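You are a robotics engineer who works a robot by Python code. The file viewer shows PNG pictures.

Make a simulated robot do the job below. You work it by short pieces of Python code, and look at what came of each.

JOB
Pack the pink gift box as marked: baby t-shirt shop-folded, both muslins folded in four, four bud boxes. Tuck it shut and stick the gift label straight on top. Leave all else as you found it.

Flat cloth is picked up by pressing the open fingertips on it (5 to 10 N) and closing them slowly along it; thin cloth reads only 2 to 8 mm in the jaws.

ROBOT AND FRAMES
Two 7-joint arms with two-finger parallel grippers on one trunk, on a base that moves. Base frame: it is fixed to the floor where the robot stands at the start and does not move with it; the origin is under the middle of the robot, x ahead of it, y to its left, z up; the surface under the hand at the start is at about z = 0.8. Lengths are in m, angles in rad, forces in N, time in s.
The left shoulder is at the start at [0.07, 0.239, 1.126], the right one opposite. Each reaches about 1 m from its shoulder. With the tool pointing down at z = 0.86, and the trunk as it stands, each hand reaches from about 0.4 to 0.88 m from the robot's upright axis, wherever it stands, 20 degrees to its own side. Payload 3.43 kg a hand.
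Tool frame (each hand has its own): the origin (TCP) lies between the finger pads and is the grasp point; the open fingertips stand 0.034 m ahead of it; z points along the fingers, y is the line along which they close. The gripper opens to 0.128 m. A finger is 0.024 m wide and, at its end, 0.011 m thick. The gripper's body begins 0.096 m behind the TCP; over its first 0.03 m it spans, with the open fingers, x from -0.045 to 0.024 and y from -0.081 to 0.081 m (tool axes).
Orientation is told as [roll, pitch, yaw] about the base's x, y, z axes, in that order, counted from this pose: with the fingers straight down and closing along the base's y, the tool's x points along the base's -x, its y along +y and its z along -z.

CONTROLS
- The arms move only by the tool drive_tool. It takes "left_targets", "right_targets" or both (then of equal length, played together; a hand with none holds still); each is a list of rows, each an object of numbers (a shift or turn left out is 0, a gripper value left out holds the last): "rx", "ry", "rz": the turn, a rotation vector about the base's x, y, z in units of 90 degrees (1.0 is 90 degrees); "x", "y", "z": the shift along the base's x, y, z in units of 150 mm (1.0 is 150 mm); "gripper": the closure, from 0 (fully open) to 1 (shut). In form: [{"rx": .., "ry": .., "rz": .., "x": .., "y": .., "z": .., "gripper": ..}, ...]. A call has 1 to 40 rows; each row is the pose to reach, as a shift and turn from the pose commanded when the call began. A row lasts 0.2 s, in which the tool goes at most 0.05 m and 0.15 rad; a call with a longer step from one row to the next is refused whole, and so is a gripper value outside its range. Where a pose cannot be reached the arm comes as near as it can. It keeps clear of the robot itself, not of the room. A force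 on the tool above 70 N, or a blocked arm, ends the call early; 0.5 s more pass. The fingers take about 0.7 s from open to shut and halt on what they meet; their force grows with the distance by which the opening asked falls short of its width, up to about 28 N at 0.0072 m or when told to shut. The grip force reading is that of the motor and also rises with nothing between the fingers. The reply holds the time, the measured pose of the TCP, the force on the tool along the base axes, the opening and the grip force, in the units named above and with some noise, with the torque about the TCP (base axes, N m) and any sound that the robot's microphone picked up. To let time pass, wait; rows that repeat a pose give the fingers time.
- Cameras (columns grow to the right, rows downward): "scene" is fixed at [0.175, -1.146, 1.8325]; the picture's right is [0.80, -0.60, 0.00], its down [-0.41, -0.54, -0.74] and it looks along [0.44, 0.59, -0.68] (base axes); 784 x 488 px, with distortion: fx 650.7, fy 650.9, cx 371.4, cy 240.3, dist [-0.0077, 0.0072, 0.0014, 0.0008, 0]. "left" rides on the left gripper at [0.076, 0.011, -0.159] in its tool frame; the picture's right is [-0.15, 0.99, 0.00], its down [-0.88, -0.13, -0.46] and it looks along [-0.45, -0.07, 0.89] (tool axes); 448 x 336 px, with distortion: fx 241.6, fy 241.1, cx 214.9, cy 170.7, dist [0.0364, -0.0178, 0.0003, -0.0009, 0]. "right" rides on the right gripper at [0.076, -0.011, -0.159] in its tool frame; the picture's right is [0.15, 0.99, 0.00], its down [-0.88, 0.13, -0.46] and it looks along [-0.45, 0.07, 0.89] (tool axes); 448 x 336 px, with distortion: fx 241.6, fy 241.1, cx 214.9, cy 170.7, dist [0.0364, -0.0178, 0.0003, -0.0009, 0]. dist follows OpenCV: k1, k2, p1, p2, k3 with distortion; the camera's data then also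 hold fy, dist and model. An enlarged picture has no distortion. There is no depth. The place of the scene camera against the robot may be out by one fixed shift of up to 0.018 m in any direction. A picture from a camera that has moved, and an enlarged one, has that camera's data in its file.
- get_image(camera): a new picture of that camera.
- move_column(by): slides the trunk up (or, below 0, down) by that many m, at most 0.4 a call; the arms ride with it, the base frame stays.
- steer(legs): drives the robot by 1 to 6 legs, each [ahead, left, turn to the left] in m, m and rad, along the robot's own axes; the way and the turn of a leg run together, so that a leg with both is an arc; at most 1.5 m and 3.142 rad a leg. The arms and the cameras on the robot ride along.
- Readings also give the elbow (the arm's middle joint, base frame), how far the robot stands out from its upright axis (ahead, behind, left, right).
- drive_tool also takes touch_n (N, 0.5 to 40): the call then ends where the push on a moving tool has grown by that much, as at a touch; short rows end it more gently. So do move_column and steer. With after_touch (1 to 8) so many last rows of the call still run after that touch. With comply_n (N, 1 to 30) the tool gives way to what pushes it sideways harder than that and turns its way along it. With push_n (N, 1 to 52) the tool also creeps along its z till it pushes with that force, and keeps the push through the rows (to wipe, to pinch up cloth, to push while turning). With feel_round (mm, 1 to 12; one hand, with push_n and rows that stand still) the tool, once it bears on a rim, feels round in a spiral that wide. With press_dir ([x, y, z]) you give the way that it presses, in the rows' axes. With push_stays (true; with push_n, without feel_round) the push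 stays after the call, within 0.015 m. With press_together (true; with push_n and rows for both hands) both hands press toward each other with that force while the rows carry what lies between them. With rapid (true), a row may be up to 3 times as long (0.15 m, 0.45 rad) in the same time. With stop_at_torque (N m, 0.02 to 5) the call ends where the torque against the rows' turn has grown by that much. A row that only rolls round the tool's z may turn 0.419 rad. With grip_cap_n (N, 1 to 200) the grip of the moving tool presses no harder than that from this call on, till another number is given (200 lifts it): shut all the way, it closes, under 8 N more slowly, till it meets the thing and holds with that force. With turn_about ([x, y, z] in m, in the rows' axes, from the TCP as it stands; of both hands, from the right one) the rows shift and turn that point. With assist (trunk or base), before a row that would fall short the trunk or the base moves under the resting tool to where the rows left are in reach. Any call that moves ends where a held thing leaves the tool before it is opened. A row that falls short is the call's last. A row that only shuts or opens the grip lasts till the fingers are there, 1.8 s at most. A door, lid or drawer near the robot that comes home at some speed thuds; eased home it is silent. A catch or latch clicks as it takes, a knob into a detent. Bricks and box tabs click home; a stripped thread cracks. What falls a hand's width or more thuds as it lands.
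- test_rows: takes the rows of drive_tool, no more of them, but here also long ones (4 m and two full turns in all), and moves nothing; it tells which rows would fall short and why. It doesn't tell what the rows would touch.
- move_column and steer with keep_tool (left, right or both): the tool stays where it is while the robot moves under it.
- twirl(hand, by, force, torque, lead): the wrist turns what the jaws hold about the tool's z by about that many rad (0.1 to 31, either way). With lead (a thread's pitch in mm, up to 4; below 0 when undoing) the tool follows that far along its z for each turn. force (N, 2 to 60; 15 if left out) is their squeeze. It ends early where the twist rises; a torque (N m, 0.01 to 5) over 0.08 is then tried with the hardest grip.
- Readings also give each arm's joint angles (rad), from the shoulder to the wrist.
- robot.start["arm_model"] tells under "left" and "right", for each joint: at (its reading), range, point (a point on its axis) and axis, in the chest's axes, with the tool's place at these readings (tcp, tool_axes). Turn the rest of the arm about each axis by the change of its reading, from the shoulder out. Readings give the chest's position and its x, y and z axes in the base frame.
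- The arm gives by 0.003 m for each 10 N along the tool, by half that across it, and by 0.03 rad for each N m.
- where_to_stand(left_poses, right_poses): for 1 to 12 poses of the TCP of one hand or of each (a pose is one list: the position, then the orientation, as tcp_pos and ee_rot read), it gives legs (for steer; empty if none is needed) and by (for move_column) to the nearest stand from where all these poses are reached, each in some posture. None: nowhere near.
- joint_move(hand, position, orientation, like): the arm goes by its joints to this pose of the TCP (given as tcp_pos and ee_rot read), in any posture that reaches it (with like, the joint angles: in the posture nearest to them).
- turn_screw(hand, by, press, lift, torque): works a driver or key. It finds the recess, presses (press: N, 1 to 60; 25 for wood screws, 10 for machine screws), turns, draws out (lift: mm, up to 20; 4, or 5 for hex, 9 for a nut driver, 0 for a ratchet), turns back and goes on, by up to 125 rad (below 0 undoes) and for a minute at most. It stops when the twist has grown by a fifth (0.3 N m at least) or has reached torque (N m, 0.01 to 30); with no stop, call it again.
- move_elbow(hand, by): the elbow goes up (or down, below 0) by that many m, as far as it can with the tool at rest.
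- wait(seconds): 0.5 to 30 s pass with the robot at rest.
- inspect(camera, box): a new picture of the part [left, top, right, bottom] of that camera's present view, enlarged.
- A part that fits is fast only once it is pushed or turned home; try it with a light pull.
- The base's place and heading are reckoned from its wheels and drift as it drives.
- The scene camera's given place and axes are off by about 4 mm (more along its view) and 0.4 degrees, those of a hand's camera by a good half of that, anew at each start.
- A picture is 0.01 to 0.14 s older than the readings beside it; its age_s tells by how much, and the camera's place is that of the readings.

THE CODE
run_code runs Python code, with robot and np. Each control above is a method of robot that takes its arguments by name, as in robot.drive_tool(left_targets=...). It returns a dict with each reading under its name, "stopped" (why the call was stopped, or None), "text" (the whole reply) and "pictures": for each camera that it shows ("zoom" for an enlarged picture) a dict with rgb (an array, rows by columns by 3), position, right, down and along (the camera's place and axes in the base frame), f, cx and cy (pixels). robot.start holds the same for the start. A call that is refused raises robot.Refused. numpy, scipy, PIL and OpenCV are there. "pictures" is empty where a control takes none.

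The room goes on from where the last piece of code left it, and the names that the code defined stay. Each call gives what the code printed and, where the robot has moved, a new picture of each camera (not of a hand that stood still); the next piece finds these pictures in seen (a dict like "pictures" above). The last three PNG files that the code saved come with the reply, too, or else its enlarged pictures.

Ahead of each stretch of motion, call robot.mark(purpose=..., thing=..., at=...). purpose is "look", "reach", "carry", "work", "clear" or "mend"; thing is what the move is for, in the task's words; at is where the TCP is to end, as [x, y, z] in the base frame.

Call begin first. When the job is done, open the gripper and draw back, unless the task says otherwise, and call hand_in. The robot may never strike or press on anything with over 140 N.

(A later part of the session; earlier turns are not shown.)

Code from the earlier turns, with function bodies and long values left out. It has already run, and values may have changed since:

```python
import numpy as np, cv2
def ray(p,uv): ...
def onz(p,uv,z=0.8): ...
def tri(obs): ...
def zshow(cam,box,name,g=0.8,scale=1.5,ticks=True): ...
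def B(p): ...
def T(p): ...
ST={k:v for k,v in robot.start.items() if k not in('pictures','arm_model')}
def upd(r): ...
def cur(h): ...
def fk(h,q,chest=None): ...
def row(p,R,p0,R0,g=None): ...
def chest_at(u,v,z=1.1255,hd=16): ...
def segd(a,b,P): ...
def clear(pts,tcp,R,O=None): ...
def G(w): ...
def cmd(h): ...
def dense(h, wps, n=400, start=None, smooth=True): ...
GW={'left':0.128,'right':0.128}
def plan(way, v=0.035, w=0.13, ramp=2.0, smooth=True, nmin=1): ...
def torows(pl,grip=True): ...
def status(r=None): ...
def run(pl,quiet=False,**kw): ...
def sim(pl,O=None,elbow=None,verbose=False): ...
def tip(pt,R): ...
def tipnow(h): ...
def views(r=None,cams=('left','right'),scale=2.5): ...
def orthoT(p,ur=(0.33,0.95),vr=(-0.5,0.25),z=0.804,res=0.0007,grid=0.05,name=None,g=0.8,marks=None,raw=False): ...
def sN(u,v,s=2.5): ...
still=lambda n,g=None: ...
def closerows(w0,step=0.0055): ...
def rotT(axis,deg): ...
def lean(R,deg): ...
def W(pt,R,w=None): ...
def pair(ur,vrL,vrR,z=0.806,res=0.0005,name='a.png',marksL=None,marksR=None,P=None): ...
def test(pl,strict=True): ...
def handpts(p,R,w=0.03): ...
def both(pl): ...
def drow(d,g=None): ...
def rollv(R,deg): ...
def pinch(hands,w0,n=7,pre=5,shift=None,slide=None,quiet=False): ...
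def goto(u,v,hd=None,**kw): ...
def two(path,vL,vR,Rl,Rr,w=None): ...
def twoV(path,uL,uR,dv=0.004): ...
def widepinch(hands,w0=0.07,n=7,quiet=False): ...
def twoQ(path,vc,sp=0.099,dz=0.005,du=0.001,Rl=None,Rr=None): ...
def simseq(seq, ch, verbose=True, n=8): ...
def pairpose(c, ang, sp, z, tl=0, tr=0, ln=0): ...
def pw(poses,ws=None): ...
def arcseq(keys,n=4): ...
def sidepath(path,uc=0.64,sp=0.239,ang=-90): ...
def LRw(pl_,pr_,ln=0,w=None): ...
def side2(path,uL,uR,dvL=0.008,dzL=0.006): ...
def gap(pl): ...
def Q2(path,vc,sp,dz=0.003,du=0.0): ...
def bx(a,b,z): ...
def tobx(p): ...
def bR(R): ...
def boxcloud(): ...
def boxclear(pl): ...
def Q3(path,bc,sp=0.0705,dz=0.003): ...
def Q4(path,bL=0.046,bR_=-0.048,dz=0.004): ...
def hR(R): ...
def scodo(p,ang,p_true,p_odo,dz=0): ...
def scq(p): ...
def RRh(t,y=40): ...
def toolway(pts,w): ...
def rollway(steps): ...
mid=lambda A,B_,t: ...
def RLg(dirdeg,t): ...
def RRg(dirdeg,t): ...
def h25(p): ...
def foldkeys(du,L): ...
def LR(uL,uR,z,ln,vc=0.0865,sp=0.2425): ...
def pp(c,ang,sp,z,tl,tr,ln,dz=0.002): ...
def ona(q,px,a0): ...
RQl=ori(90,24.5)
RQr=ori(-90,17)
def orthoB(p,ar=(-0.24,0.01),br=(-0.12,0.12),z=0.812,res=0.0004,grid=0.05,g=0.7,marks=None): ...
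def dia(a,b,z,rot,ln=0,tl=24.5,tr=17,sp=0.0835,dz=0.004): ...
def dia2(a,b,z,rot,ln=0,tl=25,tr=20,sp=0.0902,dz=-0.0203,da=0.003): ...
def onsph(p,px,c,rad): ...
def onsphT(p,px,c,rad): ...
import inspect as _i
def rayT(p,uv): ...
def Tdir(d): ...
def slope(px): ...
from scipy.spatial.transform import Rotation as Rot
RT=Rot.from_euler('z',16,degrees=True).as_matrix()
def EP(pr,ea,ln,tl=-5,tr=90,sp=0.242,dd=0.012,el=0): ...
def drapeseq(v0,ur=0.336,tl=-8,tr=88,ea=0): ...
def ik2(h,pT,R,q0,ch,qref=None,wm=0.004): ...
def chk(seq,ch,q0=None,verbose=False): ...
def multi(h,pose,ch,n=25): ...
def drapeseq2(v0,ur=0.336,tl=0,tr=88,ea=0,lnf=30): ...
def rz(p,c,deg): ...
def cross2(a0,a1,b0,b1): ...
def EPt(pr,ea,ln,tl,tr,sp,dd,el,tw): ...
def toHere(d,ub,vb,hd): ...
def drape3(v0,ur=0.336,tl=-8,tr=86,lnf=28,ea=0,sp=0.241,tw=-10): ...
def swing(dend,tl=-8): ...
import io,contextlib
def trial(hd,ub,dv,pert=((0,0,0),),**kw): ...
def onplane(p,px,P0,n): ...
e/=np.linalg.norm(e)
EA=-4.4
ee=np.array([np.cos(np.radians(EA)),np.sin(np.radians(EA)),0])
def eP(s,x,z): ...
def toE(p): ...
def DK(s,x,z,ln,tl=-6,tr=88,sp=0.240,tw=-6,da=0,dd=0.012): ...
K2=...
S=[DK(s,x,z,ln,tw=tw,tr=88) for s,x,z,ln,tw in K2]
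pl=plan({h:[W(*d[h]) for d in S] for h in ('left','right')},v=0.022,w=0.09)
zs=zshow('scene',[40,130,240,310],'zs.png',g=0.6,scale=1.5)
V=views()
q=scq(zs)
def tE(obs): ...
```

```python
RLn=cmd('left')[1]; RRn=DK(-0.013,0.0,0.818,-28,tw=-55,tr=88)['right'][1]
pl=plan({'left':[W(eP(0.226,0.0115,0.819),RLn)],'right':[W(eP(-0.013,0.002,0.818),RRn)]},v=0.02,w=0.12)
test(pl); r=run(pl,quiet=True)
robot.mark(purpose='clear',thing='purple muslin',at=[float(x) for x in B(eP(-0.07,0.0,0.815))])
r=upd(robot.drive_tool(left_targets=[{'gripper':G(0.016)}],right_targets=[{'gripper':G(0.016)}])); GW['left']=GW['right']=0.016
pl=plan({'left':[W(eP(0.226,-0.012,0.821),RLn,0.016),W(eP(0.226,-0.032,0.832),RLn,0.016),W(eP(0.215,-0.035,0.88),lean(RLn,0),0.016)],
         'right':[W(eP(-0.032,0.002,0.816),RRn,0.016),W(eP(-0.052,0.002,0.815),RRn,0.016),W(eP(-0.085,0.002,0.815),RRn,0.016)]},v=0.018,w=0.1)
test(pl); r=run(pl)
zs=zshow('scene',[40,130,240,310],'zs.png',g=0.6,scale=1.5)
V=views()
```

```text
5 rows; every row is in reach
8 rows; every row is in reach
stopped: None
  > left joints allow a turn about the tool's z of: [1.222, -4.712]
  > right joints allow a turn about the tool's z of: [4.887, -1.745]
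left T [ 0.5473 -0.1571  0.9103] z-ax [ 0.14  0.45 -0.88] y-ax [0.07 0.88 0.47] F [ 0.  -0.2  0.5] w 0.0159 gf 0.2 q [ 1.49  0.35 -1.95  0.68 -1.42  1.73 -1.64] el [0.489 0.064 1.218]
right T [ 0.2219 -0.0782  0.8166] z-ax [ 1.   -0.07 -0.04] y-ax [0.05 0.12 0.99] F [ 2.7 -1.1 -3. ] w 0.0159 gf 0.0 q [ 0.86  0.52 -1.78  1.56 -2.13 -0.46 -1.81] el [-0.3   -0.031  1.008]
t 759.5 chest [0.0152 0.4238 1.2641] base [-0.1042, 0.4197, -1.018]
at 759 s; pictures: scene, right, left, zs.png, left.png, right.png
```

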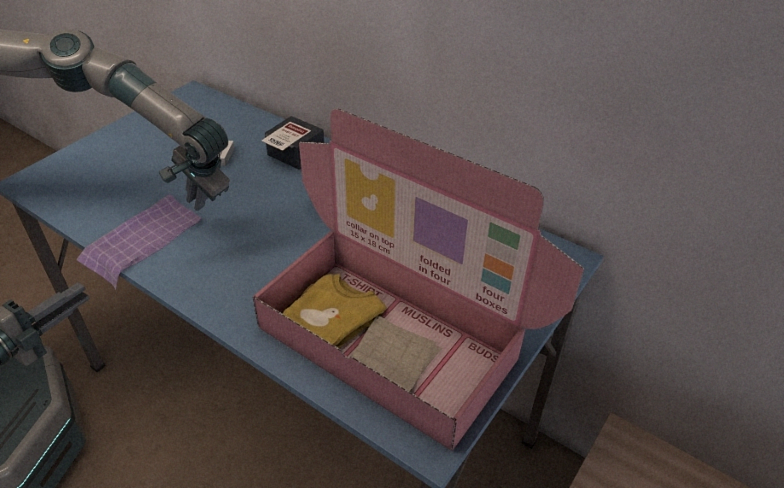

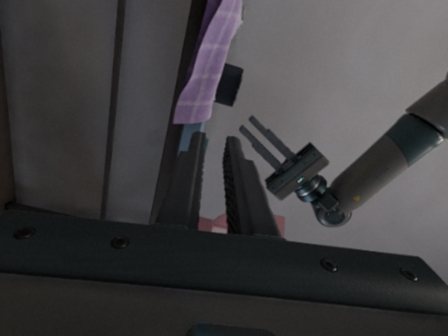

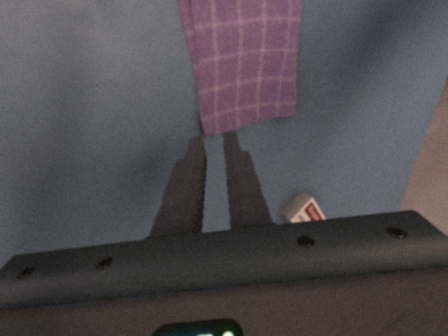

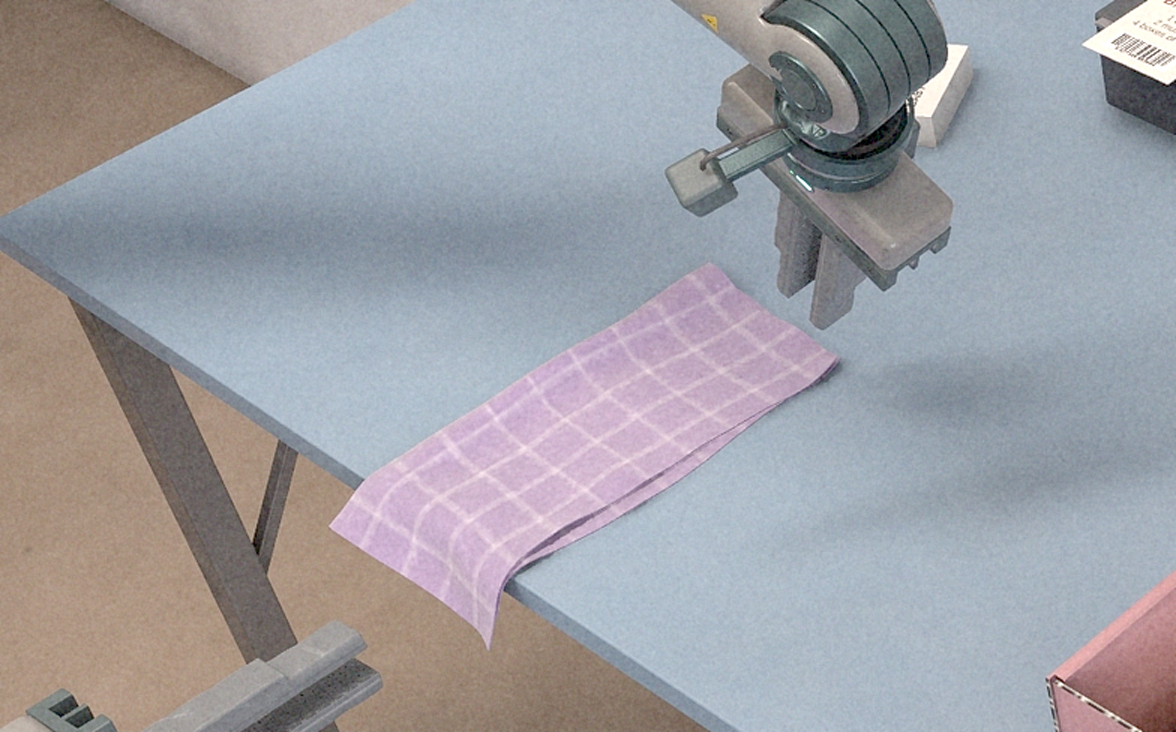

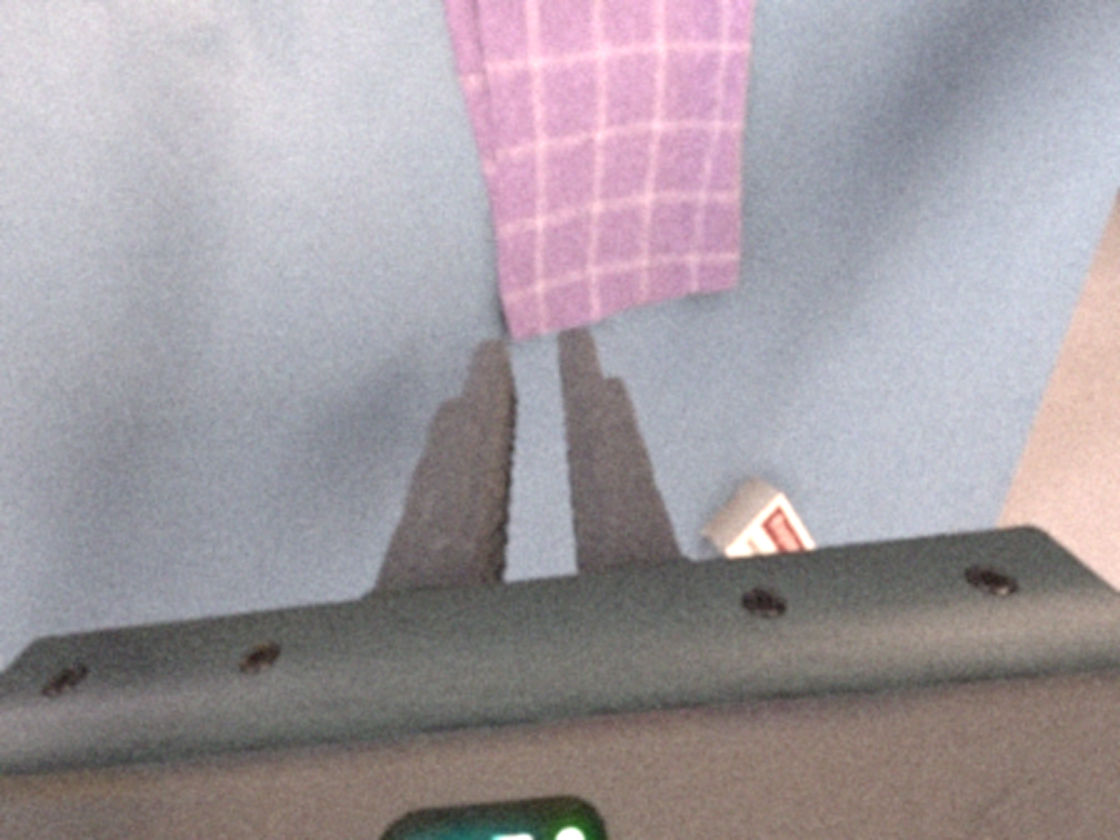

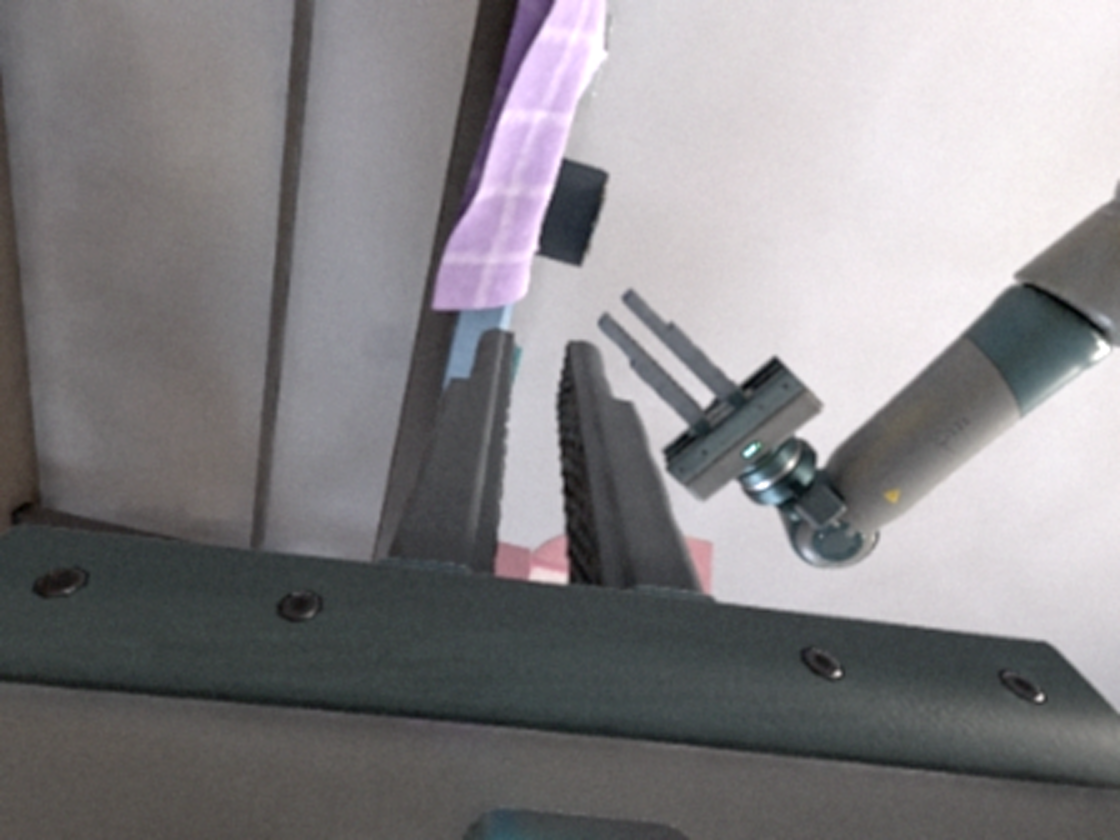

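```python
q=scq(zs)
print('near open corner',tE([(V['right'],h25((432,309))),(q,(489,649))]))
zr=zshow('right',[150,0,270,140],'zr.png',g=0.6,scale=2.2)
print('fold near',[toE(T(onz(q,(329,526),z))) for z in (0.79,0.80,0.81)])
print('far open',toE(T(onz(V['left'],h25((513,342)),0.806))),toE(T(onz(q,(839,357),0.806))),'far fold',toE(T(onz(V['left'],h25((738,288)),0.806))),toE(T(onz(q,(709,264),0.806))))
print(toE(T(ST['robot x, y, heading'][:2]+[0])))
```

```text
near open corner (array([-0.0234, -0.0067,  0.7679]), [array([ 0., -0.]), array([0., 0.])])
fold near [array([-0.0273,  0.1256,  0.79  ]), array([-0.0316,  0.1142,  0.8   ]), array([-0.036 ,  0.1028,  0.81  ])]
far open [ 0.2366 -0.0118  0.806 ] [ 0.2394 -0.013   0.806 ] far fold [0.2528 0.1283 0.806 ] [0.2522 0.121  0.806 ]
[-0.3647  0.4956  0.    ]
at 759 s; pictures: zr.png
```

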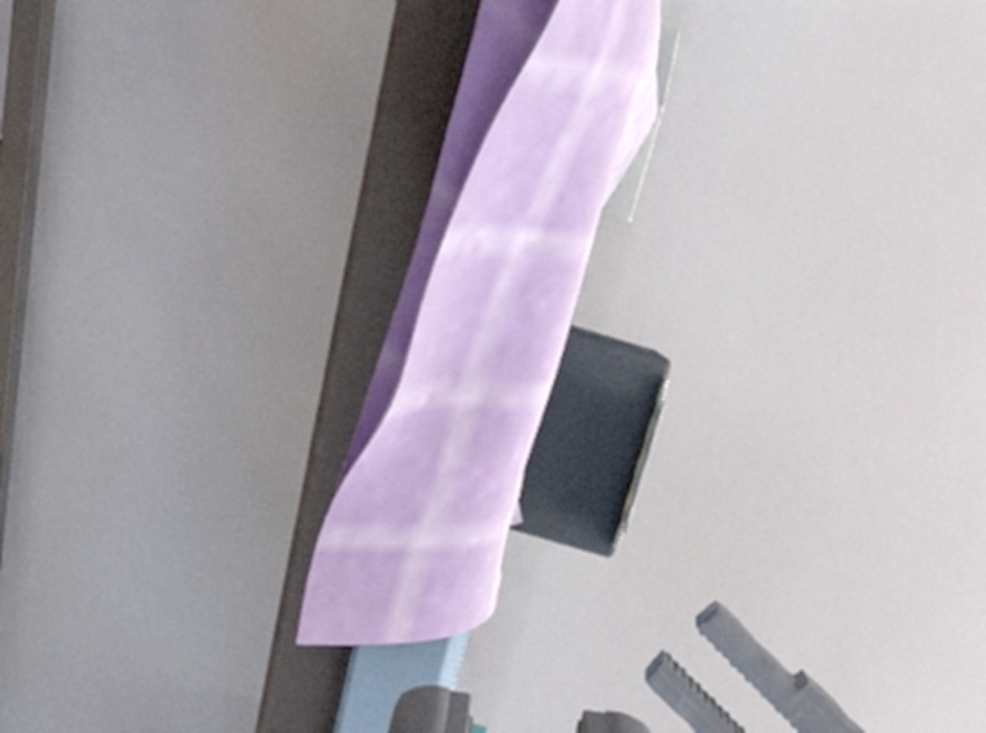

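```python
def RH(h,toe,pitch=0,az0=None):
    """hand pointing ahead (az0), toed in, camera on the inner side; pitch>0 turns it down about the pair's line"""
    az0=EA if az0 is None else az0; sg=1 if h=='right' else -1
    a=np.radians(sg*toe); z=np.array([np.cos(a),np.sin(a),0]); x=sg*np.array([-np.sin(a),np.cos(a),0])
    M=np.c_[x,np.cross(z,x),z]
    return RT@Rot.from_euler('z',az0,degrees=True).as_matrix()@Rot.from_euler('y',pitch,degrees=True).as_matrix()@M
print(np.round(RH('left',24.5,90,0)-RQl,2).max(), np.round(RH('right',17,90,0)-RQr,2).max())
bx0,by0,bh0=ST['robot x, y, heading']; bT=T((bx0,by0,0)); bhT=np.degrees(bh0)-16
SG=eP(-0.63,0.056,0); print(SG)
def hereE(sL,xL,zL,sR,xR,zR,pitch=0,toe=19):
    return toHere({'left':(eP(sL,xL,zL),RH('left',toe,pitch)),'right':(eP(sR,xR,zR),RH('right',toe,pitch))},SG[0],SG[1],EA)
pre=hereE(-0.09,0.138,0.815,-0.09,-0.026,0.805)
print(toE(pre['left'][0]),toE(pre['right'][0]))
from scipy.spatial.transform import Slerp
def mixR(A,B_,t): return Slerp([0,1],Rot.from_matrix([A,B_]))(t).as_matrix()
RL0,RR0=cmd('left')[1],cmd('right')[1]
wayL=[W(eP(0.13,-0.025,0.935),mixR(RL0,pre['left'][1],0.3),0.03),W(eP(0.0,-0.01,0.94),mixR(RL0,pre['left'][1],0.62),0.04),W(eP(-0.09,0.01,0.89),mixR(RL0,pre['left'][1],0.88),0.05),W(*pre['left'],0.05)]
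wayR=[W(tipnow('right')+(pre['right'][0]-tipnow('right'))*t,mixR(RR0,pre['right'][1],t),0.016+0.06*t) for t in (0.4,0.75,0.95,1.0)]
plA=plan({'left':wayL,'right':wayR},v=0.042,w=0.13)
test(plA,strict=False); print(gap(plA)); both(plA)
later=[hereE(-0.01,0.11,0.80,-0.005,0.002,0.80),hereE(-0.03,0.11,0.90,-0.03,0.002,0.90,30),hereE(-0.08,0.11,1.03,-0.08,0.002,1.03,60),hereE(-0.12,0.11,1.12,-0.12,0.002,1.12,80)]
pl=plan({'left':wayL+[W(*d['left']) for d in later],'right':wayR+[W(*d['right']) for d in later]},v=0.05,w=0.145,ramp=0.3)
print(len(pl['left'])); test(pl,strict=False); print(gap(pl)); both(pl)
# lowest hand point over the table
lo=9
for h in plA:
    for p,R,w in plA[h]:
        P=np.array([toE(T(x)) for x in handpts(p,R,w)]); m=P[:,0]>-0.045
        if m.any(): lo=min(lo,P[m,2].min())
print(lo)
```

```text
0.0 0.0
[-0.2827  0.0142  0.    ]
[-0.1024  0.0166  0.815 ] [-0.2564 -0.0397  0.805 ]
19 rows; left hand would fall short: row 13, 14, 15, 16, 17, 18, 19 (row 13: joint 5 at its end (1 is at the shoulder); short by 0.025 m and 0.105 rad; another posture of the arm reaches the last pose; with assist the robot looks for a place from which the rows are in reach)
0.09251809946221337
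left err 0.1701 {'upper': 0.428, 'fore': 0.13, 'hand': 0.13} q [-0.32  0.12 -0.31  1.91 -2.66 -0.01 -2.04] el [0.2763 0.5397 0.8502]
right err 0.0001 {'upper': 0.748, 'fore': 0.521, 'hand': 0.426} q [ 0.05  0.56 -1.03  1.87 -1.42 -0.72 -2.9 ] el [-0.3851  0.2055  0.8892]
hand-hand 0.093 arm-hand 0.174
27
27 rows; left hand would fall short: row 10, 11, 12, 13, 14, 15, 16, 17, 18, 19, 20, 21, 22 (row 10: joint 5 at its end (1 is at the shoulder); short by 0.006 m and 0.035 rad; another posture of the arm reaches the last pose; with assist the robot looks for a place from which the rows are in reach)
right hand would fall short: row 27 (row 27: joint 3, 7 at its end (1 is at the shoulder); short by 0.038 m and 0.14 rad; another posture of the arm reaches the last pose; with assist the robot looks for a place from which the rows are in reach)
0.03597607693362449
left err 0.1997 {'upper': 0.447, 'fore': 0.161, 'hand': 0.161} q [ 1.2   0.41 -0.73  2.19 -1.69  1.99 -0.05] el [0.5133 0.0979 1.1408]
right err 0.06 {'upper': 0.771, 'fore': 0.539, 'hand': 0.439} q [ 1.77  0.65 -1.49  2.18  1.66 -1.31 -2.98] el [-0.3281 -0.1055  1.3402]
hand-hand 0.036 arm-hand 0.121
0.8717402734786192
at 759 s; pictures: scene
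```

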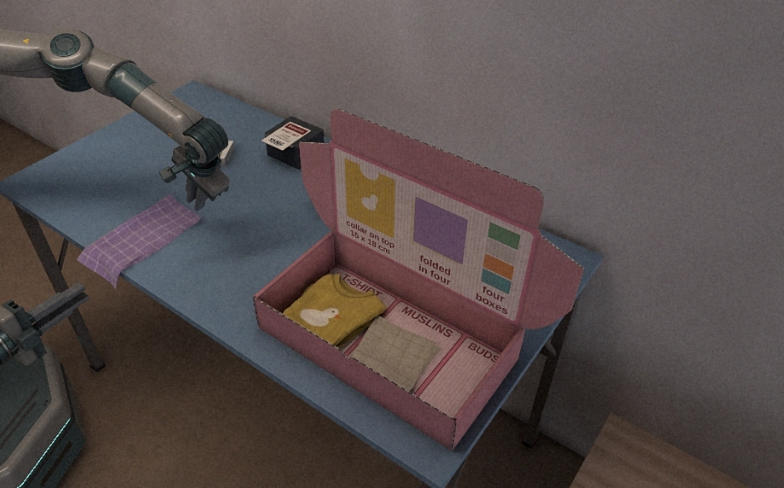

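```python
def RHo(h,toe,pitch=0,az0=None,roll=0): return RH(h,toe,pitch,az0)@Rot.from_euler('z',roll,degrees=True).as_matrix()
def tst(way,v=0.05,w=0.145):
    pl=plan(way,v=v,w=w,ramp=0.3); f=io.StringIO()
    try:
        with contextlib.redirect_stdout(f): test(pl,strict=False)
    except Exception as e: return 'ERR %s'%str(e)[:80],pl
    s=f.getvalue(); return ('ok' if 'every row' in s else s[9:150].replace('\n',' ')),pl
def HE(h,s,x,z,R,dist):
    sg=eP(-dist,0.056,0); return toHere({h:(eP(s,x,z),R)},sg[0],sg[1],EA)[h]
for dz in (0,0.1,0.2):
  for dist in (0.6,0.68):
    for pitch in (10,22,35):
        toe=22
        pre=HE('left',-0.09,0.13,0.81+dz,RH('left',toe,pitch),dist)
        way=[W(eP(0.1,-0.02,0.96+dz),mixR(RL0,pre[1],0.4)),W(*pre)]+[W(*HE('left',s,0.11,z,RH('left',toe,p),dist)) for s,z,p in [(0.0,0.80+dz,pitch),(-0.03,0.9+dz,50),(-0.1,1.12,80)]]
        print(dz,dist,pitch,tst({'left':way})[0])
```

```text
0 0.6 10 left hand would fall short: row 10, 11, 12, 13, 14, 15, 16, 17, 18, 19 (row 10: joint 5 at its end (1 is at the shoulder); short by 0.033 m a
0 0.6 22 left hand would fall short: row 10, 11, 12, 13, 14, 15, 16, 17 (row 10: joint 5 at its end (1 is at the shoulder); short by 0.031 m and 0.087
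0 0.6 35 left hand would fall short: row 10, 11, 12, 13, 14, 15 (row 10: joint 5 at its end (1 is at the shoulder); short by 0.019 m and 0.052 rad; an
0 0.68 10 left hand would fall short: row 10, 11, 12, 13, 18, 19, 20, 21, 22, 23, 24, 25 (row 10: joint 5 at its end (1 is at the shoulder); short by 0
0 0.68 22 left hand would fall short: row 10, 11, 12, 13, 14, 15, 16 (row 10: joint 5 at its end (1 is at the shoulder); short by 0.018 m and 0.052 rad
0 0.68 35 left hand would fall short: row 10, 11, 12, 13 (row 10: joint 5 at its end (1 is at the shoulder); short by 0.029 m and 0.122 rad; another po
0.1 0.6 10 left hand would fall short: row 10, 11, 12, 13, 14, 15, 16, 17, 18 (row 10: joint 4 at its end (1 is at the shoulder); short by 0.01 m and 0.
0.1 0.6 22 left hand would fall short: row 11, 12, 13, 14, 15, 16 (row 11: joint 4 at its end (1 is at the shoulder); short by 0.041 m and 0.122 rad; an
0.1 0.6 35 left hand would fall short: row 11, 12, 13, 14 (row 11: joint 4, 5 at its end (1 is at the shoulder); short by 0.009 m and 0.035 rad; another
0.1 0.68 10 left hand would fall short: row 11, 12, 13, 14, 15, 16, 17, 18 (row 11: joint 5 at its end (1 is at the shoulder); short by 0.027 m and 0.087
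0.1 0.68 22 left hand would fall short: row 11, 12, 13, 14, 15, 16 (row 11: joint 5 at its end (1 is at the shoulder); short by 0.016 m and 0.052 rad; an
0.1 0.68 35 left hand would fall short: row 11, 12, 13 (row 11: joint 5 at its end (1 is at the shoulder); short by 0.006 m and 0.017 rad; another postur
0.2 0.6 10 left hand would fall short: row 12, 13, 14, 15, 16, 17, 18, 19 (row 12: joint 4 at its end (1 is at the shoulder); short by 0.045 m and 0.14 
0.2 0.6 22 left hand would fall short: row 12, 13, 14, 15, 16, 17 (row 12: joint 4 at its end (1 is at the shoulder); short by 0.03 m and 0.087 rad; ano
0.2 0.6 35 left hand would fall short: row 12, 13, 14, 15 (row 12: joint 4 at its end (1 is at the shoulder); short by 0.018 m and 0.052 rad; another po
0.2 0.68 10 left hand would fall short: row 13, 14, 15, 16, 17, 18, 19 (row 13: joint 4, 5 at its end (1 is at the shoulder); short by 0.01 m and 0.035 r
0.2 0.68 22 left hand would fall short: row 13, 14, 15, 16 (row 13: joint 4, 5 at its end (1 is at the shoulder); short by 0.009 m and 0.035 rad; another
0.2 0.68 35 ok
at 759 s; pictures: scene
```

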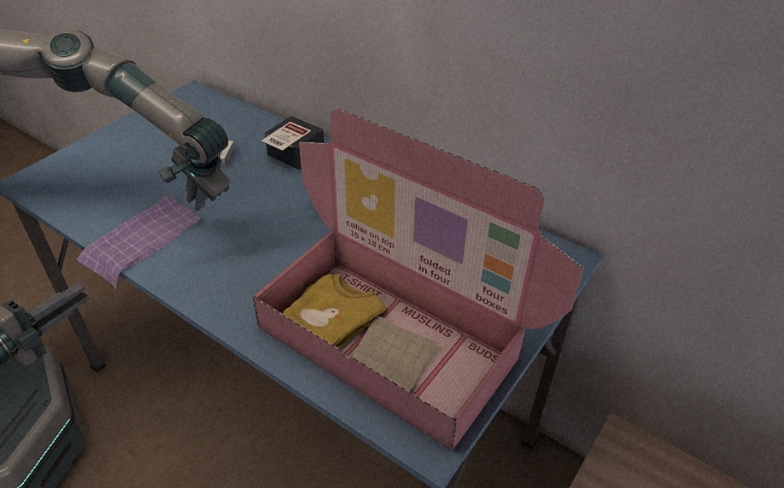

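```python
for dz in (0,0.1,0.2):
  for dist in (0.6,0.68):
        toe=8
        pre=HE('right',-0.09,-0.01,0.80+dz,RHo('right',toe,0,roll=180),dist)
        ways={}
        for sg in (1,-1):
            mid=HE('right',-0.09,-0.01,0.80+dz,RHo('right',toe+30,0,roll=sg*90),dist)
            if mid[1][2,0]>0: break
        way=[W((tipnow('right')+pre[0])/2,mid[1]),W(*pre)]+[W(*HE('right',s,0.0,z,RHo('right',toe,p,roll=180),dist)) for s,z,p in [(0.0,0.80+dz,0),(-0.03,0.9+dz,45),(-0.1,1.12,80)]]
        res,pl=tst({'right':way})
        print(dz,dist,sg,len(pl['right']),res)
        if dz==0.1: sim(pl)
```

```text
0 0.6 1 36 right hand would fall short: row 23, 24, 25, 26, 27, 28, 29, 30, 31, 32, 36 (row 23: joint 5, 7 at its end (1 is at the shoulder); short by 0
0 0.68 1 36 right hand would fall short: row 23, 24, 25, 26, 27, 28, 29, 30, 31, 35, 36 (row 23: joint 5, 7 at its end (1 is at the shoulder); short by 0
0.1 0.6 1 36 right hand would fall short: row 24, 25, 26, 27, 28, 29, 30, 31, 36 (row 24: joint 5, 7 at its end (1 is at the shoulder); short by 0.001 m a
right err 0.0088 {'upper': 0.677, 'fore': 0.527, 'hand': 0.43} q [ 1.39  0.39 -0.97  2.16  1.51 -1.99  0.08] el [-0.2238 -0.1284  1.208 ]
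0.1 0.68 1 36 right hand would fall short: row 24, 25, 26, 27, 28, 29, 30, 31, 35, 36 (row 24: joint 5, 7 at its end (1 is at the shoulder); short by 0.001
right err 0.0003 {'upper': 0.648, 'fore': 0.524, 'hand': 0.402} q [ 1.36  0.37 -0.95  1.92  1.39 -1.99 -0.18] el [-0.2134 -0.1277  1.1995]
0.2 0.6 1 36 right hand would fall short: row 24, 25, 26, 27, 28, 29, 30, 36 (row 24: joint 4 at its end (1 is at the shoulder); short by 0.002 m and 1.95
0.2 0.68 1 36 right hand would fall short: row 24, 25, 26, 27, 28, 29, 30, 34, 35, 36 (row 24: joint 5, 7 at its end (1 is at the shoulder); short by 0.001
at 759 s; pictures: scene
```

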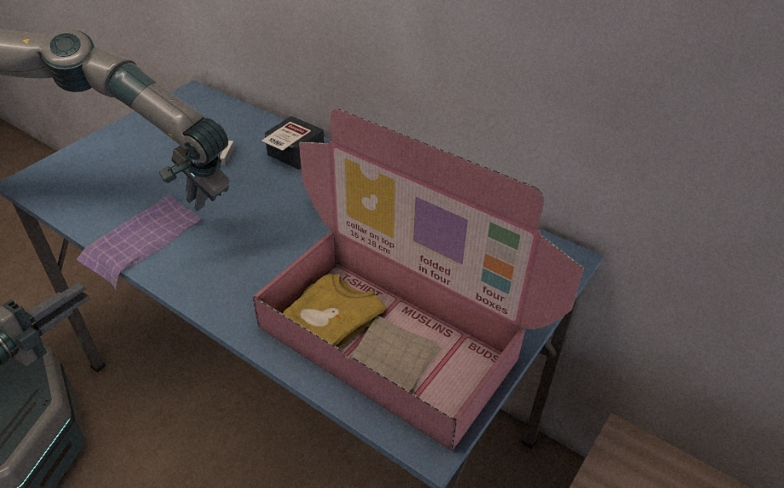

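```python
def trace(pl,step=2):
    for h in pl:
        q=np.array(ST[h+'_joint angles'])
        for i,(p,R,w) in enumerate(pl[h]):
            pT=T(p+0.034*R[:,2]); q,e,m=ik2(h,pT,R,q,None,wm=0.001)
            if i%step==0 or i==len(pl[h])-1: print(h[0],i+1,np.round(q,2),'e%.3f'%e,'cam',np.round(T(R[:,0]),1),'z',np.round(T(R[:,2]),1),'elz %.2f'%fk(h,q)[2][3][2])
dz=0;dist=0.68;toe=8
pre=HE('right',-0.09,-0.01,0.80+dz,RHo('right',toe,0,roll=180),dist)
mid=HE('right',-0.09,-0.01,0.80+dz,RHo('right',toe+30,0,roll=90),dist)
way=[W((tipnow('right')+pre[0])/2,mid[1]),W(*pre)]+[W(*HE('right',s,0.0,z,RHo('right',toe,p,roll=180),dist)) for s,z,p in [(0.0,0.80+dz,0),(-0.03,0.9+dz,45),(-0.1,1.12,80)]]
pl=plan({'right':way},v=0.05,w=0.145,ramp=0.3); test(pl,strict=False); trace(pl)
```

```text
36 rows; right hand would fall short: row 23, 24, 25, 26, 27, 28, 29, 30, 31, 35, 36 (row 23: joint 5, 7 at its end (1 is at the shoulder); short by 0.001 m and 1.606 rad; another posture of the arm reaches the last pose; with assist the robot looks for a place from which the rows are in reach)
r 1 [ 0.85  0.52 -1.78  1.54 -2.09 -0.52 -1.72] e0.000 cam [0.1 1.  0. ] z [ 1.  -0.1 -0. ] elz 1.00
r 3 [ 0.78  0.53 -1.75  1.54 -2.02 -0.6  -1.56] e0.000 cam [0.2 0.9 0.3] z [ 1.  -0.2  0.1] elz 0.99
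r 5 [ 0.71  0.54 -1.69  1.55 -1.94 -0.64 -1.41] e0.000 cam [0.2 0.8 0.5] z [ 1.  -0.3  0.1] elz 0.97
r 7 [ 0.63  0.55 -1.61  1.59 -1.85 -0.65 -1.28] e0.000 cam [0.2 0.7 0.7] z [ 0.9 -0.4  0.1] elz 0.95
r 9 [ 0.54  0.56 -1.51  1.64 -1.73 -0.64 -1.18] e0.000 cam [0.1 0.4 0.9] z [ 0.9 -0.5  0.1] elz 0.94
r 11 [ 0.46  0.56 -1.41  1.7  -1.57 -0.61 -1.12] e0.000 cam [0.1 0.2 1. ] z [ 0.8 -0.5  0. ] elz 0.93
r 13 [ 0.38  0.55 -1.32  1.73 -1.48 -0.6  -0.99] e0.000 cam [-0.1 -0.1  1. ] z [ 0.8 -0.6  0. ] elz 0.91
r 15 [ 0.32  0.53 -1.28  1.7  -1.56 -0.69 -0.69] e0.000 cam [-0.3 -0.2  0.9] z [ 0.7 -0.7  0.1] elz 0.90
r 17 [ 0.27  0.5  -1.24  1.69 -1.58 -0.77 -0.44] e0.000 cam [-0.5 -0.3  0.8] z [ 0.7 -0.7  0.1] elz 0.89
r 19 [ 0.22  0.48 -1.2   1.7  -1.55 -0.83 -0.24] e0.000 cam [-0.7 -0.4  0.6] z [ 0.6 -0.8  0.1] elz 0.88
r 21 [ 0.18  0.45 -1.14  1.71 -1.49 -0.87 -0.06] e0.000 cam [-0.8 -0.4  0.4] z [ 0.5 -0.9  0.1] elz 0.87
r 23 [ 0.14  0.41 -1.07  1.74 -1.39 -0.89  0.08] e0.000 cam [-0.9 -0.4  0.1] z [ 0.4 -0.9  0. ] elz 0.87
r 25 [ 0.24  0.35 -1.02  1.63 -1.29 -0.83  0.15] e0.000 cam [-0.9 -0.4  0. ] z [ 0.4 -0.9 -0. ] elz 0.87
r 27 [ 0.34  0.37 -1.04  1.73 -0.83 -0.89 -0.15] e0.000 cam [-0.9 -0.4 -0. ] z [ 0.4 -0.9 -0.2] elz 0.88
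r 29 [ 0.47  0.41 -1.03  1.96 -0.28 -1.19 -0.46] e0.000 cam [-0.9 -0.4 -0.1] z [ 0.4 -0.8 -0.5] elz 0.91
r 31 [ 0.67  0.4  -0.98  2.08  0.18 -1.55 -0.53] e0.000 cam [-0.9 -0.4 -0.1] z [ 0.3 -0.6 -0.7] elz 0.96
r 33 [ 1.08  0.45 -1.11  2.09  0.78 -1.73 -0.28] e0.000 cam [-0.9 -0.3 -0.1] z [ 0.3 -0.4 -0.9] elz 1.09
r 35 [ 1.46  0.48 -1.24  1.99  1.33 -1.69 -0.15] e0.000 cam [-0.9 -0.3 -0.1] z [ 0.2 -0.2 -1. ] elz 1.23
r 36 [ 1.66  0.49 -1.36  1.92  1.58 -1.62 -0.15] e0.000 cam [-0.9 -0.3 -0.1] z [ 0.2 -0.1 -1. ] elz 1.31
at 759 s; pictures: scene
```

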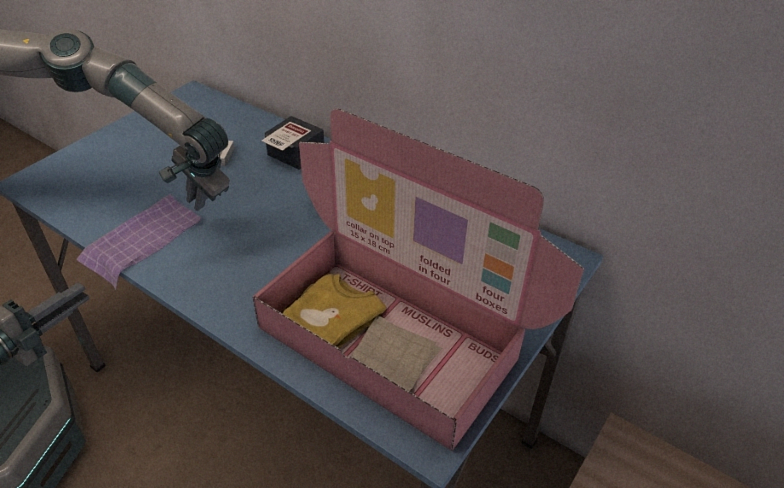

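```python
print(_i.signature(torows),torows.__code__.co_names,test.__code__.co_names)
_torows=globals().get('_torows',torows)
def torows(*a,**k):
    rows=_torows(*a,**k); prev=np.zeros(3)
    for r_ in rows:
        v=np.array([r_.get('rx',0),r_.get('ry',0),r_.get('rz',0)]); n=np.linalg.norm(v)
        if n>1e-6:
            v2=v*(n-4)/n
            if np.linalg.norm(v2-prev)<np.linalg.norm(v-prev): v=v2
        r_['rx'],r_['ry'],r_['rz']=map(float,v); prev=v
    return rows
test(pl,strict=False)
dist=0.66; toe=10
preL=HE('left',-0.09,0.125,0.81,RHo('left',toe,0,roll=180),dist)
preR=HE('right',-0.09,-0.012,0.80,RHo('right',toe,0,roll=180),dist)
qL0=np.array(ST['left_joint angles'])
qL1,e,m=ik2('left',preL[0],preL[1],np.array([0.3,0.5,-1.2,1.75,-1.3,-0.85,0.0]),None,wm=0.001); print(qL1,e,m)
def jpose(h,q):
    t,R=fk(h,q)[:2]; return T(t+0.034*R[:,2]),R
for t in np.linspace(0,1,9):
    p,R=jpose('left',qL0+(qL1-qL0)*t); print(round(t,2),np.round(toE(p),3),np.round(T(R[:,2]),2),np.round(T(R[:,0]),2))
```

```text
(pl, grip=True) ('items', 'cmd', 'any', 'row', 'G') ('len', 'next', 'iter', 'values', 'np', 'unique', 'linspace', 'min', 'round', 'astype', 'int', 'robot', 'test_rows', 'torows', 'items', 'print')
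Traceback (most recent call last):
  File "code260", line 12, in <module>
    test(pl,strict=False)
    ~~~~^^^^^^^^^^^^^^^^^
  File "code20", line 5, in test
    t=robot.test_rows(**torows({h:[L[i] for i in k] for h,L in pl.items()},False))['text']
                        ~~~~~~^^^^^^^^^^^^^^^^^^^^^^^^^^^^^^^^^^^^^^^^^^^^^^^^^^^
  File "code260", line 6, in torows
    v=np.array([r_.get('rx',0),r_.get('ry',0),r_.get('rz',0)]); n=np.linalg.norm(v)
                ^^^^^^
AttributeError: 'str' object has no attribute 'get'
at 759 s; pictures: none, as the robot has not moved
```

```python
def torows(*a,**k):
    D=_torows(*a,**k)
    for rows in D.values():
        prev=np.zeros(3)
        for r_ in rows:
            v=np.array([r_.get('rx',0),r_.get('ry',0),r_.get('rz',0)]); n=np.linalg.norm(v)
            if n>1e-6:
                v2=v*(n-4)/n
                if np.linalg.norm(v2-prev)<np.linalg.norm(v-prev): v=v2
            r_['rx'],r_['ry'],r_['rz']=map(float,v); prev=v
    return D
test(pl,strict=False)
dist=0.66; toe=10
preL=HE('left',-0.09,0.125,0.81,RHo('left',toe,0,roll=180),dist)
preR=HE('right',-0.09,-0.012,0.80,RHo('right',toe,0,roll=180),dist)
qL0=np.array(ST['left_joint angles'])
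qL1,e,m=ik2('left',preL[0],preL[1],np.array([0.3,0.5,-1.2,1.75,-1.3,-0.85,0.0]),None,wm=0.001); print(qL1,e,m)
def jpose(h,q):
    t,R=fk(h,q)[:2]; return T(t+0.034*R[:,2]),R
for t in np.linspace(0,1,9):
    p,R=jpose('left',qL0+(qL1-qL0)*t); print(round(t,2),np.round(toE(p),3),np.round(T(R[:,2]),2),np.round(T(R[:,0]),2))
```

```text
36 rows; every row is in reach
[ 0.1618  0.4822 -1.135   1.829  -1.3033 -0.9525  0.1373] 6.758655066478984e-07 0.6842512473760722
0.0 [ 0.213 -0.032  0.883] [ 0.14  0.45 -0.88] [-0.99  0.12 -0.09]
0.12 [ 0.118 -0.061  0.755] [-0.03  0.26 -0.97] [-1.    0.01  0.04]
0.25 [ 0.001 -0.077  0.673] [-0.28  0.06 -0.96] [-0.95 -0.16  0.27]
0.38 [-0.114 -0.086  0.641] [-0.52 -0.15 -0.84] [-0.77 -0.36  0.53]
0.5 [-0.202 -0.093  0.654] [-0.67 -0.38 -0.64] [-0.41 -0.53  0.74]
0.62 [-0.245 -0.097  0.695] [-0.69 -0.61 -0.4 ] [ 0.07 -0.59  0.8 ]
0.75 [-0.237 -0.092  0.745] [-0.54 -0.82 -0.18] [ 0.55 -0.51  0.66]
0.88 [-0.185 -0.069  0.786] [-0.26 -0.96 -0.04] [ 0.89 -0.26  0.37]
1.0 [-0.104 -0.016  0.81 ] [ 0.1 -1.   0. ] [ 1.   0.1 -0. ]
at 759 s; pictures: scene
```

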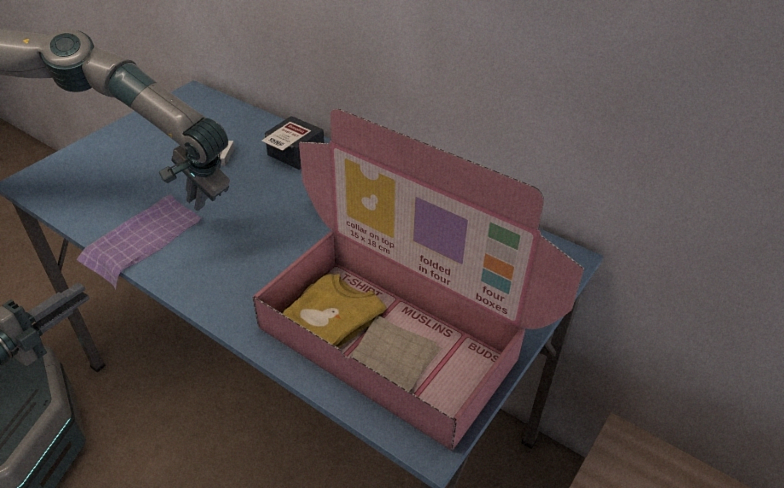

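```python
from scipy.interpolate import PchipInterpolator
midR=HE('right',-0.09,-0.01,0.80,RHo('right',toe+26,0,roll=90),dist)
def lowest(pl):
    lo=9; bxm=9
    for h in pl:
        for p,R,w in pl[h]:
            P=np.array([toE(T(x)) for x in handpts(p,R,w)]); m=P[:,0]>-0.04
            if m.any(): lo=min(lo,P[m,2].min()); bxm=min(bxm,P[m,1].min())
    return round(lo,3),round(bxm,3)
cands={}
for nm,qm in dict(a=(1.15,0.65,-1.6,1.6,-1.0,0.15,-1.0),b=(1.1,0.75,-1.55,1.7,-1.2,0.2,-0.9),c=(1.2,0.7,-1.6,1.6,-0.6,0.3,-1.3),d=(1.15,0.8,-1.6,1.75,-1.35,0.3,-0.8)).items():
    f=PchipInterpolator([0,0.5,1],[qL0,qm,qL1]); ts=np.linspace(0,1,13)[1:]
    wayL=[W(*jpose('left',f(t)),0.016+0.04*t) for t in ts]; wayL[-1]=W(*preL,0.056)
    pR0=tipnow('right')
    wayR=[]
    for t in ts:
        tt=min(1,t*1.15); R=mixR(RR0,midR[1],tt*2) if tt<0.5 else mixR(midR[1],preR[1],tt*2-1)
        wayR.append(W(pR0+(preR[0]-pR0)*min(1,tt*1.3),R,0.016+0.06*t))
    pl=plan({'left':wayL,'right':wayR},v=0.045,w=0.14); cands[nm]=pl
    print(nm,np.round(toE(jpose('left',np.array(qm))[0]),2),len(pl['left']),lowest(pl),round(gap(pl),3),end=' '); test(pl,strict=False)
```

```text
a [-0.13 -0.17  0.92] 31 (np.float64(0.78), np.float64(-0.213)) 0.087 31 rows; every row is in reach
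b [-0.11 -0.13  0.92] 32 (np.float64(0.78), np.float64(-0.212)) 0.093 32 rows; every row is in reach
c [-0.12 -0.16  0.95] 32 (np.float64(0.78), np.float64(-0.213)) 0.088 32 rows; every row is in reach
d [-0.1 -0.1  0.9] 33 (np.float64(0.78), np.float64(-0.211)) 0.092 33 rows; every row is in reach
at 759 s; pictures: scene
```

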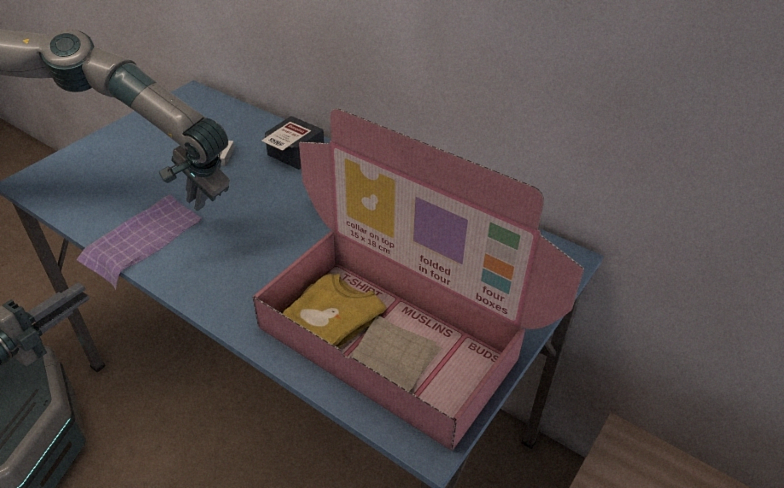

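```python
preL=HE('left',-0.10,0.125,0.905,RHo('left',toe,0,roll=180),dist)
preR=HE('right',-0.10,-0.012,0.89,RHo('right',toe,0,roll=180),dist)
qL1,e,m=ik2('left',preL[0],preL[1],qL1,None,wm=0.001); print(qL1,e,m)
for nm,qm in dict(a=(1.25,0.65,-1.6,1.6,-1.0,0.15,-1.0),b=(1.25,0.75,-1.6,1.7,-1.2,0.2,-0.9),d=(1.3,0.8,-1.6,1.75,-1.35,0.3,-0.8)).items():
    f=PchipInterpolator([0,0.5,1],[qL0,qm,qL1]); ts=np.linspace(0,1,13)[1:]
    wayL=[W(*jpose('left',f(t)),0.016+0.04*t) for t in ts]; wayL[-1]=W(*preL,0.056)
    wayR=[]
    for t in ts:
        tt=min(1,t*1.15); R=mixR(RR0,midR[1],tt*2) if tt<0.5 else mixR(midR[1],preR[1],tt*2-1)
        p=pR0+(preR[0]-pR0)*min(1,tt*1.3); p[2]=pR0[2]+(preR[0][2]-pR0[2])*t**2
        wayR.append(W(p,R,0.016+0.06*t))
    pl=plan({'left':wayL,'right':wayR},v=0.045,w=0.14); cands[nm]=pl
    print(nm,np.round(toE(jpose('left',np.array(qm))[0]),2),len(pl['left']),lowest(pl),round(gap(pl),3),end=' '); test(pl,strict=False)
    print(np.round([toE(T(p+0.034*R[:,2])) for p,R,w in pl['left'][::3]],2).tolist())
both(cands['b'])
```

```text
[ 0.1844  0.5221 -1.1055  2.1189 -1.0875 -1.0277 -0.1655] 4.076753168639659e-06 0.3943269936662599
a [-0.12 -0.2   0.99] 32 (np.float64(0.836), np.float64(-0.213)) 0.081 32 rows; every row is in reach
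[[0.21, -0.04, 0.88], [0.15, -0.09, 0.84], [0.06, -0.14, 0.84], [-0.02, -0.17, 0.88], [-0.08, -0.19, 0.93], [-0.13, -0.2, 0.99], [-0.16, -0.19, 1.03], [-0.16, -0.16, 1.04], [-0.15, -0.13, 1.01], [-0.13, -0.07, 0.96], [-0.11, -0.01, 0.91]]
b [-0.1  -0.16  0.98] 32 (np.float64(0.829), np.float64(-0.212)) 0.087 32 rows; every row is in reach
[[0.21, -0.04, 0.88], [0.17, -0.07, 0.84], [0.1, -0.11, 0.83], [0.02, -0.14, 0.86], [-0.05, -0.15, 0.92], [-0.11, -0.16, 0.99], [-0.14, -0.16, 1.04], [-0.15, -0.13, 1.05], [-0.15, -0.1, 1.03], [-0.13, -0.06, 0.98], [-0.11, -0.01, 0.91]]
d [-0.08 -0.15  0.99] 34 (np.float64(0.832), np.float64(-0.211)) 0.088 34 rows; every row is in reach
[[0.21, -0.04, 0.88], [0.19, -0.06, 0.84], [0.14, -0.09, 0.84], [0.06, -0.11, 0.86], [-0.01, -0.13, 0.91], [-0.08, -0.15, 0.99], [-0.13, -0.14, 1.06], [-0.16, -0.12, 1.08], [-0.16, -0.1, 1.07], [-0.14, -0.08, 1.03], [-0.12, -0.04, 0.96], [-0.11, -0.01, 0.91]]
left err 0.0001 {'upper': 0.424, 'fore': 0.124, 'hand': 0.124} q [ 0.33  0.57 -1.3   2.12 -1.07 -1.18 -0.08] el [0.4968 0.3541 0.9101]
right err 0.0001 {'upper': 0.743, 'fore': 0.518, 'hand': 0.425} q [ 0.27  0.54 -1.24  2.07 -1.11 -1.11 -0.07] el [-0.3532  0.1356  0.8982]
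hand-hand 0.087 arm-hand 0.133
at 759 s; pictures: scene
```

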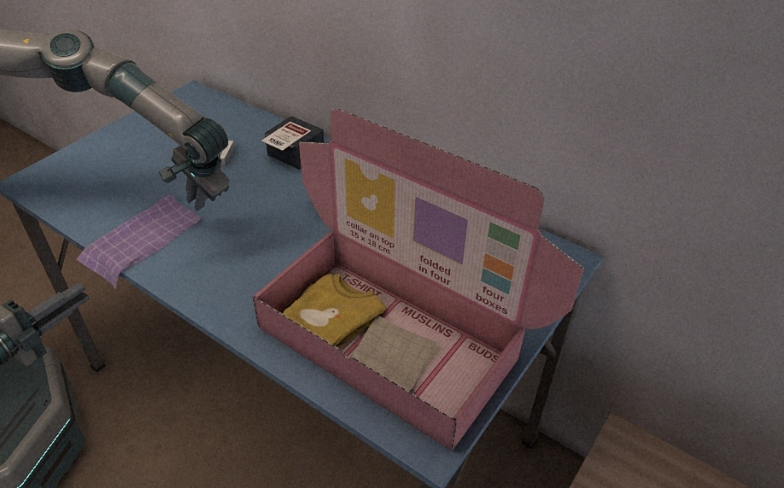

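```python
dist=0.68
preL=HE('left',-0.085,0.125,1.00,RHo('left',toe,0,roll=180),dist)
preR=HE('right',-0.085,-0.012,0.985,RHo('right',toe,0,roll=180),dist)
qL1,e,m=ik2('left',preL[0],preL[1],np.array([0.6,0.6,-1.3,2.15,-0.8,-1.1,-0.1]),None,wm=0.0005); print(qL1,e,m,T(fk('left',qL1)[2][3]))
qm=(1.4,0.8,-1.6,1.72,-1.25,0.25,-0.85)
f=PchipInterpolator([0,0.5,1],[qL0,qm,qL1]); ts=np.linspace(0,1,13)[1:]
wayL=[]
for t in ts:
    p,R=jpose('left',f(t)); p[2]+=0.055*np.sin(np.pi*min(1,t/0.45))
    wayL.append(W(p,R,0.016+0.04*t))
wayL[-1]=W(*preL,0.056)
wayR=[]
for t in ts:
    tt=min(1,t*1.15); R=mixR(RR0,midR[1],tt*2) if tt<0.5 else mixR(midR[1],preR[1],tt*2-1)
    p=pR0+(preR[0]-pR0)*min(1,tt*1.3); p[2]=pR0[2]+(preR[0][2]-pR0[2])*t**2.5
    wayR.append(W(p,R,0.016+0.06*t))
pl=plan({'left':wayL,'right':wayR},v=0.045,w=0.14)
print(len(pl['left']),lowest(pl),round(gap(pl),3)); test(pl); both(pl)
print(np.round([toE(T(p+0.034*R[:,2])) for p,R,w in pl['left'][::3]],2).tolist())
assert gap(pl)>0.04
robot.mark(purpose='reach',thing='purple muslin',at=[float(x) for x in B(preL[0])])
r=run(pl)
```

```text
[ 0.5276  0.5767 -1.2821  2.2823 -0.8124 -1.2924 -0.2526] 1.9485172418462535e-06 0.23096857234431623 [0.5166 0.2912 0.9436]
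33 (np.float64(0.871), np.float64(-0.211)) 0.092
33 rows; every row is in reach
left err 0.0001 {'upper': 0.425, 'fore': 0.124, 'hand': 0.124} q [ 0.64  0.6  -1.42  2.28 -0.81 -1.38 -0.17] el [0.5317 0.2644 0.9691]
right err 0.0 {'upper': 0.742, 'fore': 0.518, 'hand': 0.424} q [ 0.39  0.53 -1.15  2.24 -0.85 -1.17 -0.32] el [-0.3366  0.0919  0.9136]
hand-hand 0.092 arm-hand 0.133
[[0.21, -0.04, 0.88], [0.19, -0.07, 0.89], [0.15, -0.11, 0.91], [0.08, -0.15, 0.95], [0.0, -0.17, 0.99], [-0.07, -0.18, 1.08], [-0.12, -0.17, 1.16], [-0.14, -0.14, 1.18], [-0.13, -0.12, 1.16], [-0.11, -0.09, 1.11], [-0.1, -0.06, 1.03]]
stopped: None
  > left joints allow a turn about the tool's z of: [3.665, -4.538]
  > right joints allow a turn about the tool's z of: [3.491, -3.665]
left T [ 0.2386 -0.0876  1.0009] z-ax [ 0.09 -1.    0.  ] y-ax [-0.  0.  1.] F [ 3.3  1.3 -4.5] w 0.0561 gf 0.1 q [ 0.63  0.6  -1.4   2.29 -0.81 -1.37 -0.18] el [0.53  0.269 0.967]
right T [ 0.0954 -0.1274  0.985 ] z-ax [ 0.43 -0.9  -0.  ] y-ax [-0.  0. -1.] F [ 0.8  1.2 -1.7] w 0.0747 gf 0.0 q [ 0.39  0.52 -1.14  2.25 -0.85 -1.18 -0.33] el [-0.337  0.095  0.911]
t 767.3 chest [0.0145 0.426  1.2635] base [-0.1042, 0.4197, -1.018]
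at 767 s; pictures: scene, right, left
```

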